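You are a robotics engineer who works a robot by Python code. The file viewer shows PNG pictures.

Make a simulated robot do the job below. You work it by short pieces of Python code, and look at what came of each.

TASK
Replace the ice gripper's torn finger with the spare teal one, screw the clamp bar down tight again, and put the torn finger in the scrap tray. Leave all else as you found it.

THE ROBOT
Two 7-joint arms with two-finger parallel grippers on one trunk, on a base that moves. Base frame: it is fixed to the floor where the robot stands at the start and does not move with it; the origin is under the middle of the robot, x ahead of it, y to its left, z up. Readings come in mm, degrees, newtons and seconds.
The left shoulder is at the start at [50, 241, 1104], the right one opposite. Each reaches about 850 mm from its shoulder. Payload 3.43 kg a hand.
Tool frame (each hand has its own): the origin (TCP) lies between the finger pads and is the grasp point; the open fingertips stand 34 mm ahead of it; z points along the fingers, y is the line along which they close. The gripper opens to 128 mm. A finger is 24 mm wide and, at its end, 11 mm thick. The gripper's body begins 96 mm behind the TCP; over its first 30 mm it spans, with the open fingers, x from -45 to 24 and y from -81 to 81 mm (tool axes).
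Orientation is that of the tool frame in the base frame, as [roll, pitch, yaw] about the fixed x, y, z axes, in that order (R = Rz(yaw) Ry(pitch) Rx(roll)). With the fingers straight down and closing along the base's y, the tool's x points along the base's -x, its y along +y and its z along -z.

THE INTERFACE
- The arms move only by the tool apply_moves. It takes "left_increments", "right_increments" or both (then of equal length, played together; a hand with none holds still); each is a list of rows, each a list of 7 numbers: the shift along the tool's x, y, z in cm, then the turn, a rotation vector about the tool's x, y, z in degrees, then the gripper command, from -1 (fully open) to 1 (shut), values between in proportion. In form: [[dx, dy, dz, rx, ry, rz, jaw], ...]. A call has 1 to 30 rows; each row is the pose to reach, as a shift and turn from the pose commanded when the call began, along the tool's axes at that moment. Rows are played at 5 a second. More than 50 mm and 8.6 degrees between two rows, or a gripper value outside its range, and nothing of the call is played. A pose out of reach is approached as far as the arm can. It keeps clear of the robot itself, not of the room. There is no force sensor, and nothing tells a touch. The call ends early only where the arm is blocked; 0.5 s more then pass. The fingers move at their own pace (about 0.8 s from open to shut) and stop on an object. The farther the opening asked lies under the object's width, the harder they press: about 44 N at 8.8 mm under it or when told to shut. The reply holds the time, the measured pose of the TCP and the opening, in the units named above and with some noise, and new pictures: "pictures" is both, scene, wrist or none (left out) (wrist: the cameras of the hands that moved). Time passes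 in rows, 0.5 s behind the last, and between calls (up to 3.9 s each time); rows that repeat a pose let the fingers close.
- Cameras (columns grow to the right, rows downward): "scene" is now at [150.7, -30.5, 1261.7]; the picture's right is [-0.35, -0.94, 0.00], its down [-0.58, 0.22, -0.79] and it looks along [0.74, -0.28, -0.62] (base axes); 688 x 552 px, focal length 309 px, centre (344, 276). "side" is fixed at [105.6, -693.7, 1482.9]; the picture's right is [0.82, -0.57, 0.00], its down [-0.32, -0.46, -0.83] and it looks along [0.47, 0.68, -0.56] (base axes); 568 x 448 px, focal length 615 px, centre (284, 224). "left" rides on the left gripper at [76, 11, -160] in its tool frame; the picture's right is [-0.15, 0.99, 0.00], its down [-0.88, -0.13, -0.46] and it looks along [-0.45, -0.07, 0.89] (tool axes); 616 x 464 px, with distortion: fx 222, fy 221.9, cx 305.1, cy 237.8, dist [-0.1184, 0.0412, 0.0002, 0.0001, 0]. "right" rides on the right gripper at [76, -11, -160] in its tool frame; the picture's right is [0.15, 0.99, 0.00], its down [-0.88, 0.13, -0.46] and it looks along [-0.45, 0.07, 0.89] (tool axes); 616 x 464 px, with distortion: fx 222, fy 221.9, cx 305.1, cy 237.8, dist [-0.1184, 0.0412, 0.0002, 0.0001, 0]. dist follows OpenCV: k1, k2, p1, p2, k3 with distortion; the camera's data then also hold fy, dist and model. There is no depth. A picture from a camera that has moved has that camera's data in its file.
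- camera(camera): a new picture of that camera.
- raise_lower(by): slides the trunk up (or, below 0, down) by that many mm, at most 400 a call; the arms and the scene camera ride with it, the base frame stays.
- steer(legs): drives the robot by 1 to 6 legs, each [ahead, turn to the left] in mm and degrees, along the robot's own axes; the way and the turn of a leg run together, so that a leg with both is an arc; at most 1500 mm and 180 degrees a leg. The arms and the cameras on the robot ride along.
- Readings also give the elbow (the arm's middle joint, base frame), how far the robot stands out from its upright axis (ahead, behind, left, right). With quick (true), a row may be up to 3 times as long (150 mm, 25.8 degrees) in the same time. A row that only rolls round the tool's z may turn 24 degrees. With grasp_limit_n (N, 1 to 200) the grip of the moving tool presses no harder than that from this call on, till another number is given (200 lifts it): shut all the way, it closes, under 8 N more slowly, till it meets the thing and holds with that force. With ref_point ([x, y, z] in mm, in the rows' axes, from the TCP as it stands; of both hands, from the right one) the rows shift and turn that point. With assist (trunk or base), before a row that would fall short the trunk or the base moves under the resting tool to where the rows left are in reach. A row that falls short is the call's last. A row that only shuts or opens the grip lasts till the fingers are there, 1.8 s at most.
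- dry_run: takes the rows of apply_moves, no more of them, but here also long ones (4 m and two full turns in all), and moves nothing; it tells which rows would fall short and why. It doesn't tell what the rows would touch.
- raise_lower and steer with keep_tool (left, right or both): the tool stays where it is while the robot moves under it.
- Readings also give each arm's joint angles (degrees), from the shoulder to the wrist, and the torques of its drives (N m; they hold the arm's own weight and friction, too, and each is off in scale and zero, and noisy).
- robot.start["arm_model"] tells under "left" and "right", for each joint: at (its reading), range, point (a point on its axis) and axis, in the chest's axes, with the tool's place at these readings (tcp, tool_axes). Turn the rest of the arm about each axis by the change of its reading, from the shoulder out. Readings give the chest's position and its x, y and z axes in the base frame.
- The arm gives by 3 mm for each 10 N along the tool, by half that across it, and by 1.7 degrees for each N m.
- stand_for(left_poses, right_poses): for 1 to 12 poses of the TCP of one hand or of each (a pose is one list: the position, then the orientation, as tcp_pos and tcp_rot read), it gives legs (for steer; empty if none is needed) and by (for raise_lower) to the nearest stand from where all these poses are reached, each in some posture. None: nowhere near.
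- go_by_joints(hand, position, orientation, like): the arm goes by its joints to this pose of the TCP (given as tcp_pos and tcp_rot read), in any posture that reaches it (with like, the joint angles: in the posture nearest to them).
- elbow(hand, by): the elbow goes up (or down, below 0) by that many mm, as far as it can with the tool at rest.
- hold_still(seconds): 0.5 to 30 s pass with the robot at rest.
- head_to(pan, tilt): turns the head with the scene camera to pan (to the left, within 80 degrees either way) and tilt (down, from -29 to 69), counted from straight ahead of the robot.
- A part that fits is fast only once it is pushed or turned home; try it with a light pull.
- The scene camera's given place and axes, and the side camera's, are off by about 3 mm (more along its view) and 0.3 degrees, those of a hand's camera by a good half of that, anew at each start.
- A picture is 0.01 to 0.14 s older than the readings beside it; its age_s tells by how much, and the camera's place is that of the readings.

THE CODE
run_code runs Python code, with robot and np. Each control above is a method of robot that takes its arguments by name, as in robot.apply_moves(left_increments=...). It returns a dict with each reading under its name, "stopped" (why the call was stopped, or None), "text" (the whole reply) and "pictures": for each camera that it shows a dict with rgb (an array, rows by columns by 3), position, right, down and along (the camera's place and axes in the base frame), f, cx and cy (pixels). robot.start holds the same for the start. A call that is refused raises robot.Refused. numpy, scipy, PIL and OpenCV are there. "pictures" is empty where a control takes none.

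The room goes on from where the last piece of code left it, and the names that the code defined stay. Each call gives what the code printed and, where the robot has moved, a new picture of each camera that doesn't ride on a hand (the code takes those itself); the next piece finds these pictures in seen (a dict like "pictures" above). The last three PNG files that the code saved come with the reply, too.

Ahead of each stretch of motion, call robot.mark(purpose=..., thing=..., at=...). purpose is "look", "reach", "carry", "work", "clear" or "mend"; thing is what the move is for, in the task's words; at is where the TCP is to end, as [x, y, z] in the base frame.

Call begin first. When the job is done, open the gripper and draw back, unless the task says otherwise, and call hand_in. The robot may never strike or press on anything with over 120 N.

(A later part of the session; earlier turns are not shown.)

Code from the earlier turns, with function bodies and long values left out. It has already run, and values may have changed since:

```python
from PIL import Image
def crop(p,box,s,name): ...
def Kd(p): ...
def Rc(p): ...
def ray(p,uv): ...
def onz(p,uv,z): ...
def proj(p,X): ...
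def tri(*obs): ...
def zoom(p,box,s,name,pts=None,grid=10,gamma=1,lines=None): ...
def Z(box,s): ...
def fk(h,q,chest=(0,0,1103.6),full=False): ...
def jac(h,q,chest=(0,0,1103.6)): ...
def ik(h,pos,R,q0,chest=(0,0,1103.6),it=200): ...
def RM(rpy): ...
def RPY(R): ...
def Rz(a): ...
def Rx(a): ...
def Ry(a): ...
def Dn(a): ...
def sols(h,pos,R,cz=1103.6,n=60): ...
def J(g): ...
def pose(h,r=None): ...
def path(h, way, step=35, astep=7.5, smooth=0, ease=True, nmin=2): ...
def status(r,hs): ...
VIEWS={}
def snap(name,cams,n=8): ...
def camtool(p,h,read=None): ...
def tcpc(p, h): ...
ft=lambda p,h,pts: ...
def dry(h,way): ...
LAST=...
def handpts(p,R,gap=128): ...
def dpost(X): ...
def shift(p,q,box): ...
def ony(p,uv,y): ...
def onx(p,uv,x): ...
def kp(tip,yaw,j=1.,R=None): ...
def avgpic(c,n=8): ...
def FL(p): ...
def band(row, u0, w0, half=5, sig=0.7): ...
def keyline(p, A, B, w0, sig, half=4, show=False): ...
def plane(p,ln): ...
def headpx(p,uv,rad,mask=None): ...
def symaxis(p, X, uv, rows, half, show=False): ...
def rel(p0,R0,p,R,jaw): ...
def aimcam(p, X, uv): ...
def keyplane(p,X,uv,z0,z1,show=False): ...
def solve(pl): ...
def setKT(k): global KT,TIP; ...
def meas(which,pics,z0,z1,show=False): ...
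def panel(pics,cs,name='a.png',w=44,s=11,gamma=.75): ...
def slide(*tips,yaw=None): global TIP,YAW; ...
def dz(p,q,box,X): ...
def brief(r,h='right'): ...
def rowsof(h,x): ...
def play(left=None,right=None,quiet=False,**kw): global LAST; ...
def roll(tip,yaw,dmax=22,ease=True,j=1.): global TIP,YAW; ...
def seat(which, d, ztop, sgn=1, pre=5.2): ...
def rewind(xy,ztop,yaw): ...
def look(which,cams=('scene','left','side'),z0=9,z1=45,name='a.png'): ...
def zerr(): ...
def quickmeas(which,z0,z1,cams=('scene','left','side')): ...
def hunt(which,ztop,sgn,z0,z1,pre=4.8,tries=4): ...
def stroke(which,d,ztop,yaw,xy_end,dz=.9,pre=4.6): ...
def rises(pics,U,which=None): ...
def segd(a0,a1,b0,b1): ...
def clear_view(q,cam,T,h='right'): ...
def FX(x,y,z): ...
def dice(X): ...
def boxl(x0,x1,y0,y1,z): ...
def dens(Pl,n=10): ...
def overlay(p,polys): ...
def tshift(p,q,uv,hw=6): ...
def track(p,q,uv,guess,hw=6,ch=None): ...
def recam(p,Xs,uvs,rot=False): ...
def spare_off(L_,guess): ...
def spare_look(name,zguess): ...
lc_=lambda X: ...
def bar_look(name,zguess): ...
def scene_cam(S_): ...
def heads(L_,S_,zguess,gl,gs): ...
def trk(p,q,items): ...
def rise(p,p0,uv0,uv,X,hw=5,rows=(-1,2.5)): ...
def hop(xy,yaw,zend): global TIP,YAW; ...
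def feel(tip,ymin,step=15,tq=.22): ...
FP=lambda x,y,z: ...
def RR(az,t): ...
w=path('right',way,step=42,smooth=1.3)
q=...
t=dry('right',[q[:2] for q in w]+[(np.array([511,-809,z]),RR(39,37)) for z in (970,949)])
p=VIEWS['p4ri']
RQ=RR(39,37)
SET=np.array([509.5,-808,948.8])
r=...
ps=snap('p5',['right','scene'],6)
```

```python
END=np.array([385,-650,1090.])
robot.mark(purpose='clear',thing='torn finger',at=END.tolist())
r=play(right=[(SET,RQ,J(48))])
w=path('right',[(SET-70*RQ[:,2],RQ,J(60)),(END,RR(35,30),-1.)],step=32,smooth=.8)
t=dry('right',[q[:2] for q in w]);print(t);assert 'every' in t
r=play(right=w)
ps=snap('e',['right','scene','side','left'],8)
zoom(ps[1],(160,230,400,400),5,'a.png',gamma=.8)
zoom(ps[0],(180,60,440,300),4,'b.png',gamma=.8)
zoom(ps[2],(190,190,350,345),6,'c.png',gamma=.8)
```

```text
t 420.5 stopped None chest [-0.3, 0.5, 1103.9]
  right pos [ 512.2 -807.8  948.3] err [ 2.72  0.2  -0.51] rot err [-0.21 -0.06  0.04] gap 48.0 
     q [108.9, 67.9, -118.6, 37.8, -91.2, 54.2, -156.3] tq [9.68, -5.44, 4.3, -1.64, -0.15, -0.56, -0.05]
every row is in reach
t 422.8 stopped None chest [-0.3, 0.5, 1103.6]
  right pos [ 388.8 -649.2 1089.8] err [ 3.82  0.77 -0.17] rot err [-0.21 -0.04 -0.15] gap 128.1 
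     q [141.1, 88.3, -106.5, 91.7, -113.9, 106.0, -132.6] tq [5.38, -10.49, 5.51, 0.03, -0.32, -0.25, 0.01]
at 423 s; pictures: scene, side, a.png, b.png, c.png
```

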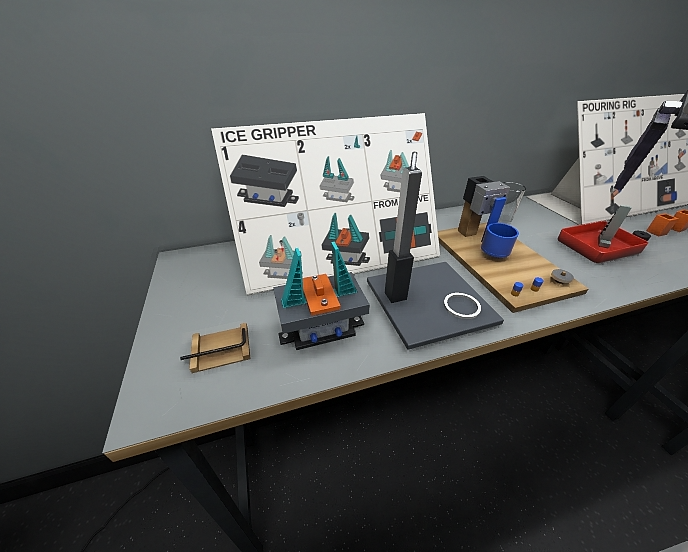

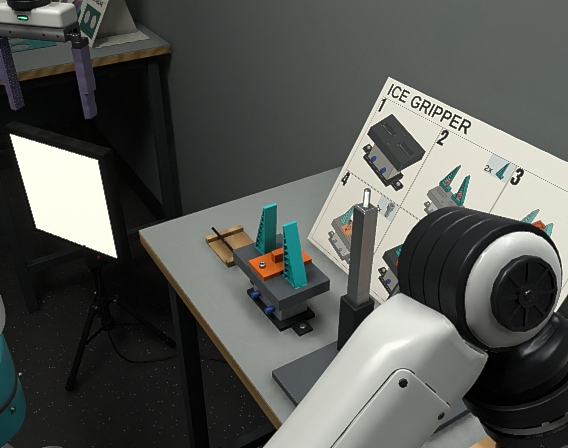

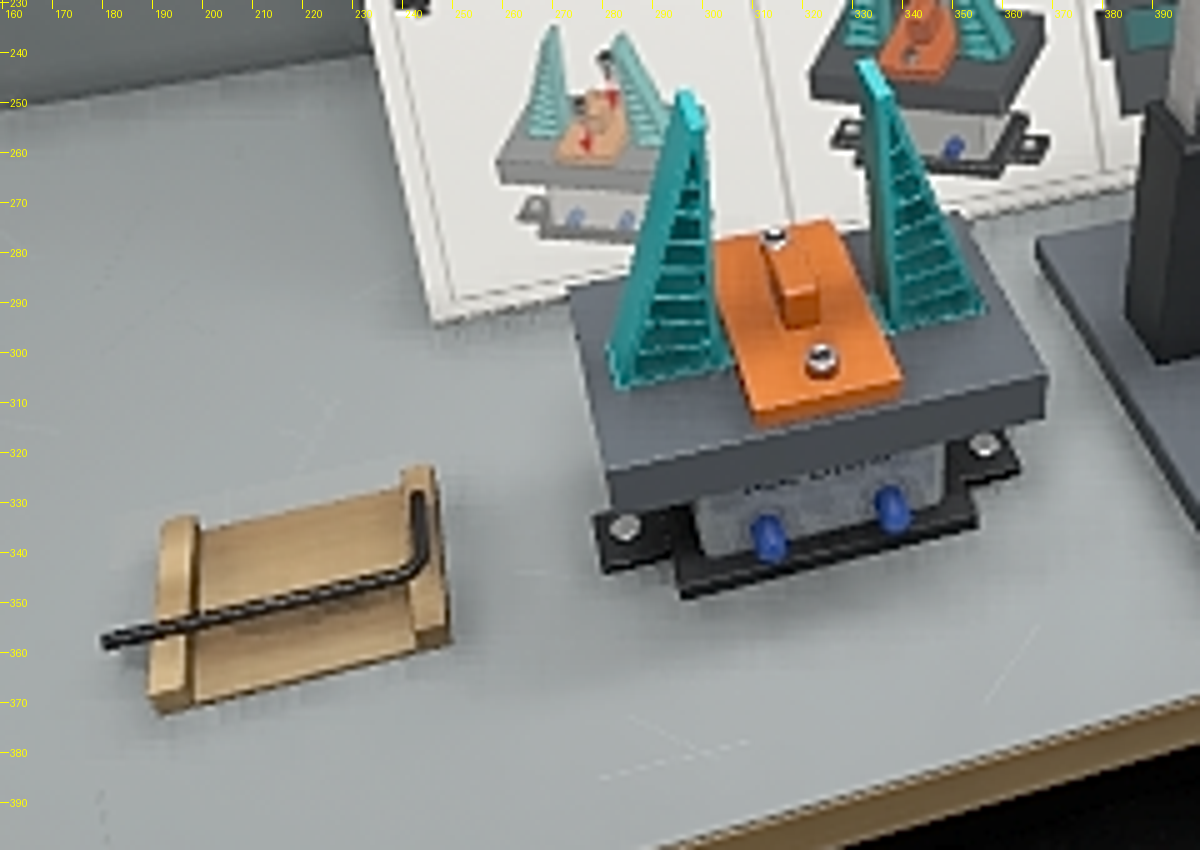

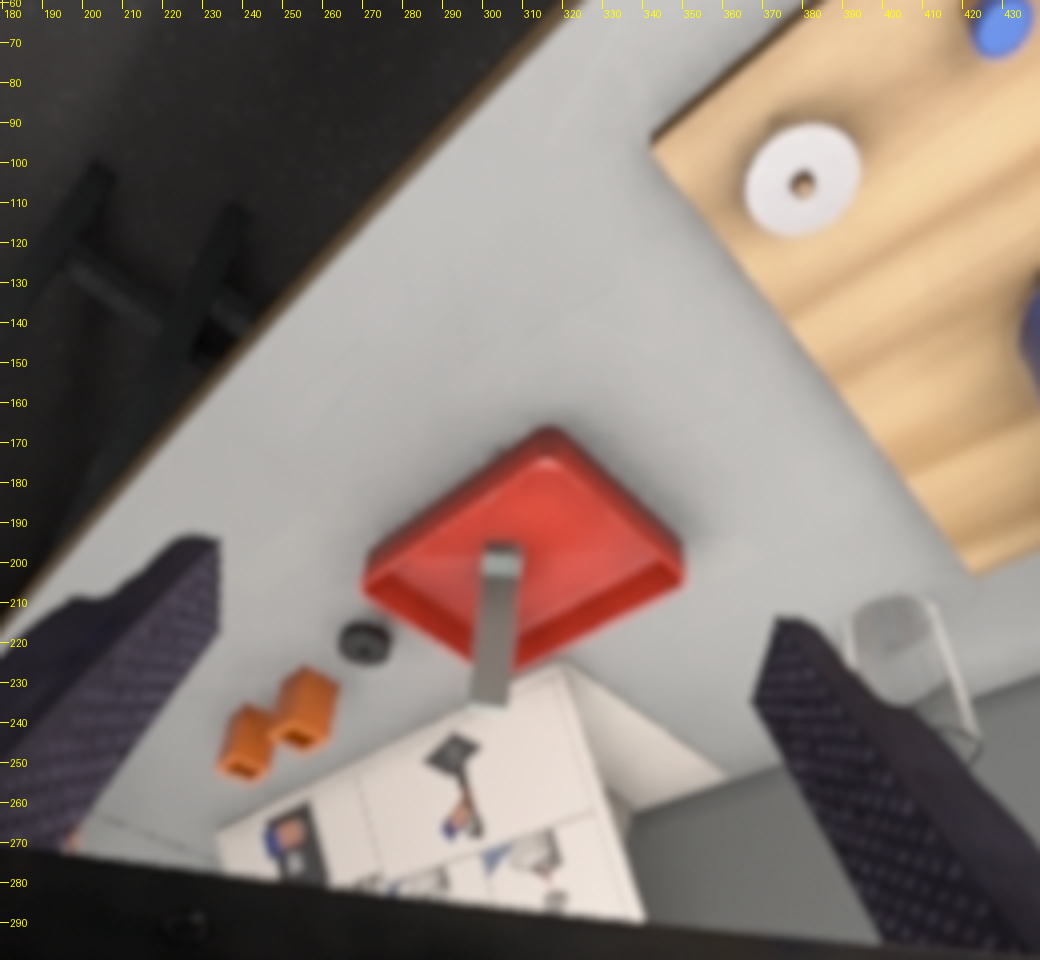

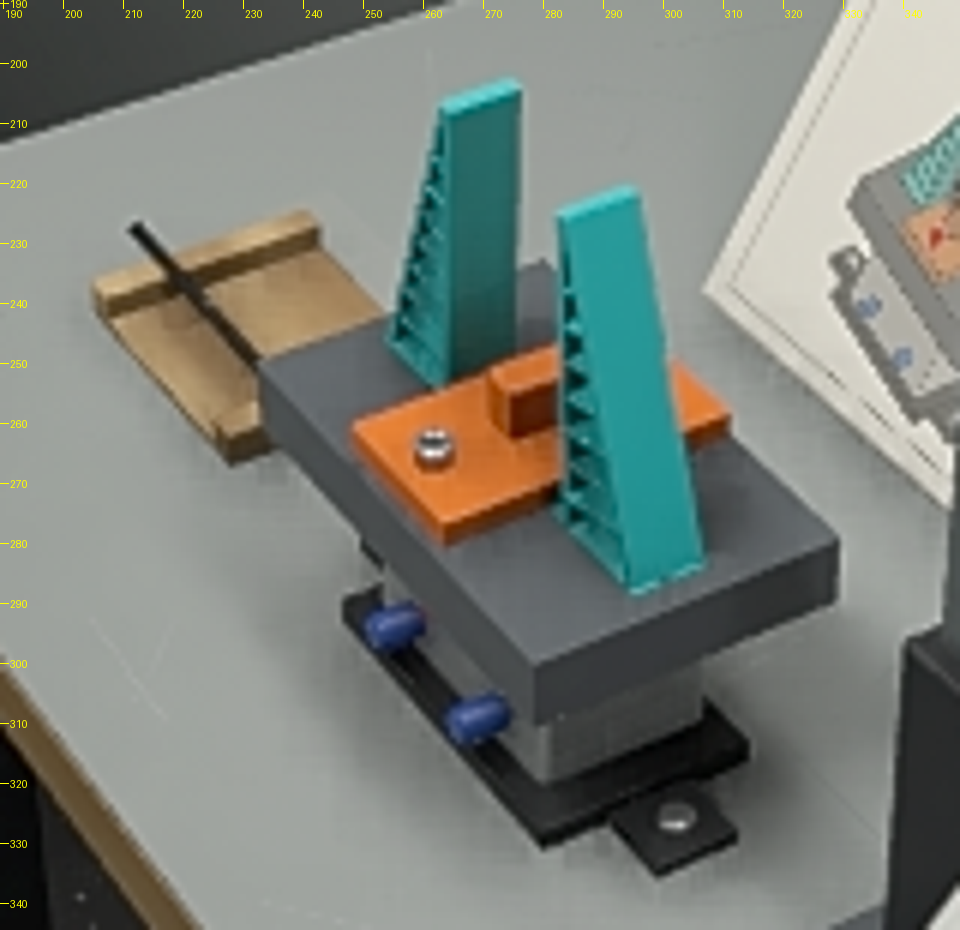

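```python
a=zoom(VIEWS['0sc'],(150,140,688,410),2.2,None,grid=0);b=zoom(VIEWS['esc'],(150,140,688,410),2.2,None,grid=0)
W=Image.new('RGB',(a.width,2*a.height));W.paste(a,(0,0));W.paste(b,(0,a.height));W.save('a.png')
a=zoom(VIEWS['0sc'],(295,262,350,320),10,None,grid=0);b=zoom(VIEWS['esc'],(295,262,350,320),10,None,grid=0)
W=Image.new('RGB',(2*a.width,a.height));W.paste(a,(0,0));W.paste(b,(a.width,0));W.save('b.png')
```

```text
at 423 s; pictures: a.png, b.png
```

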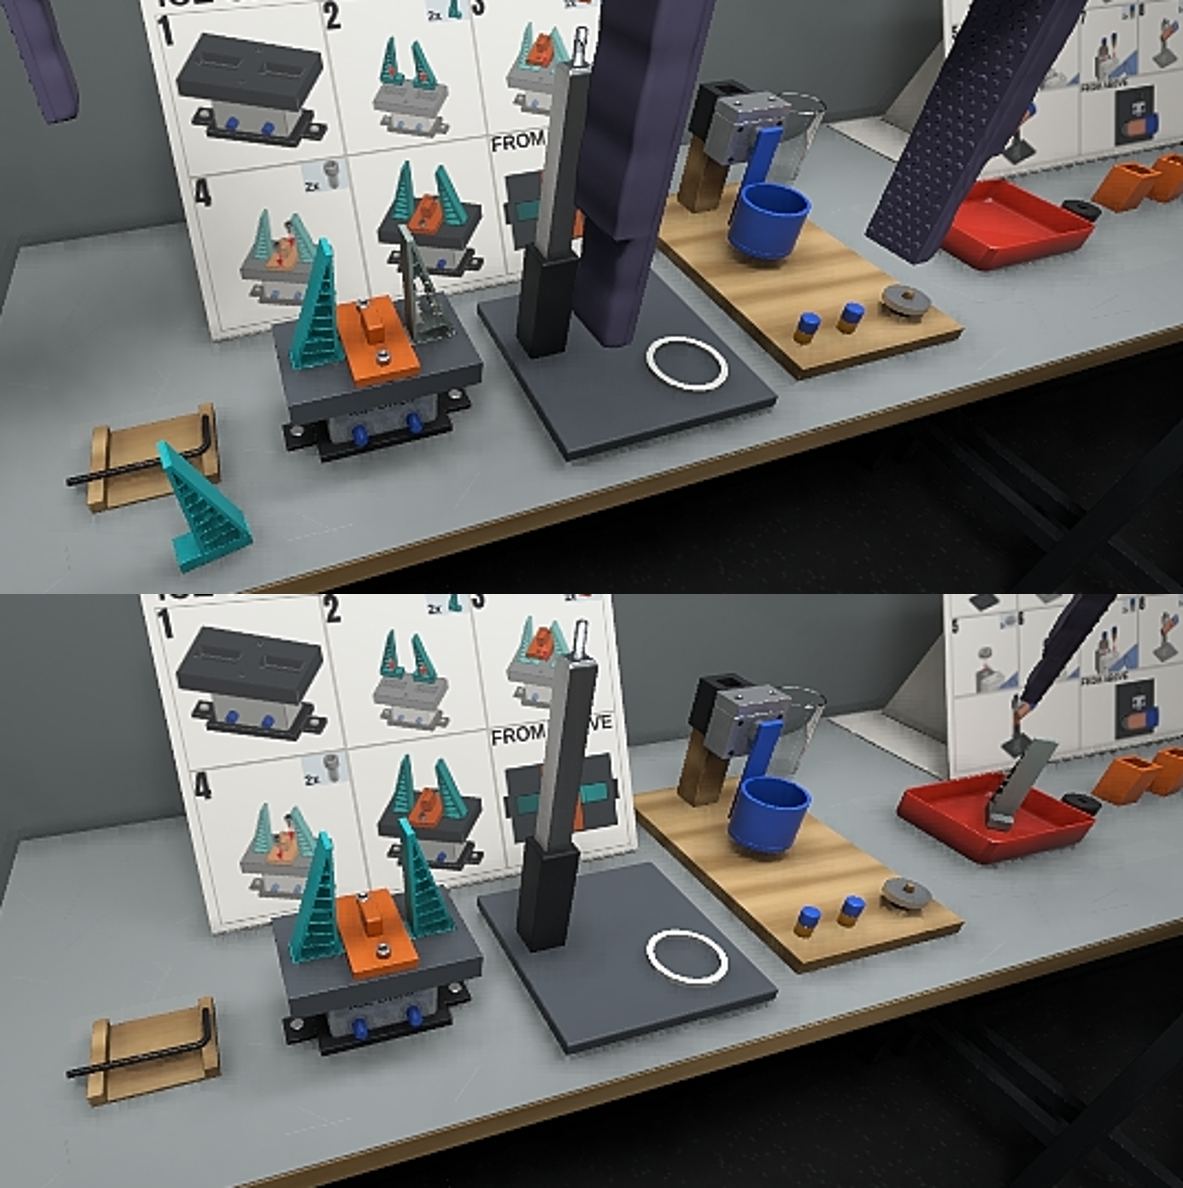

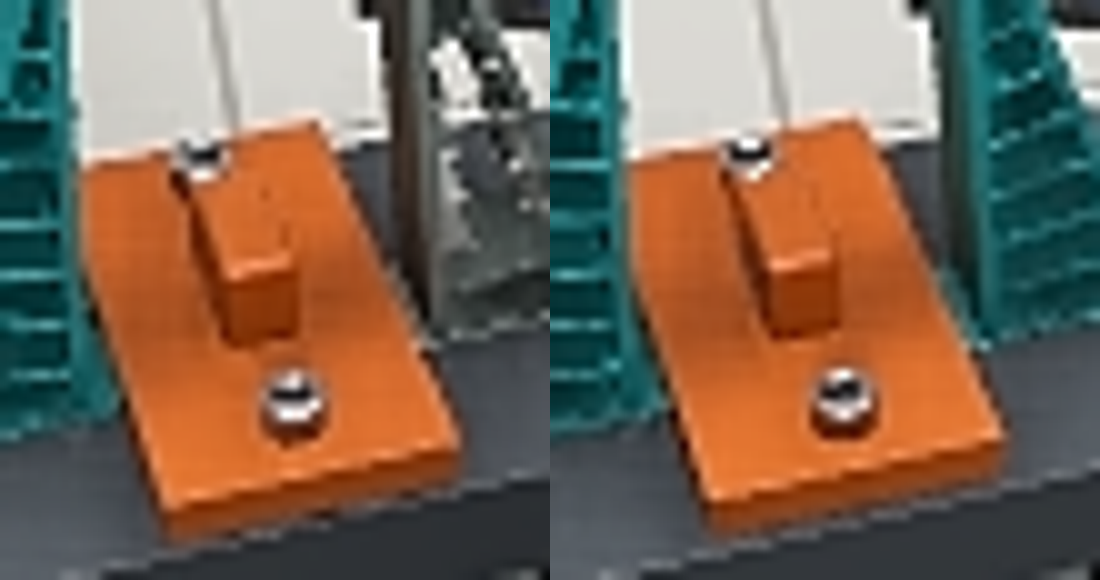

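Request:
hand_in()

```text
Handed in.
```

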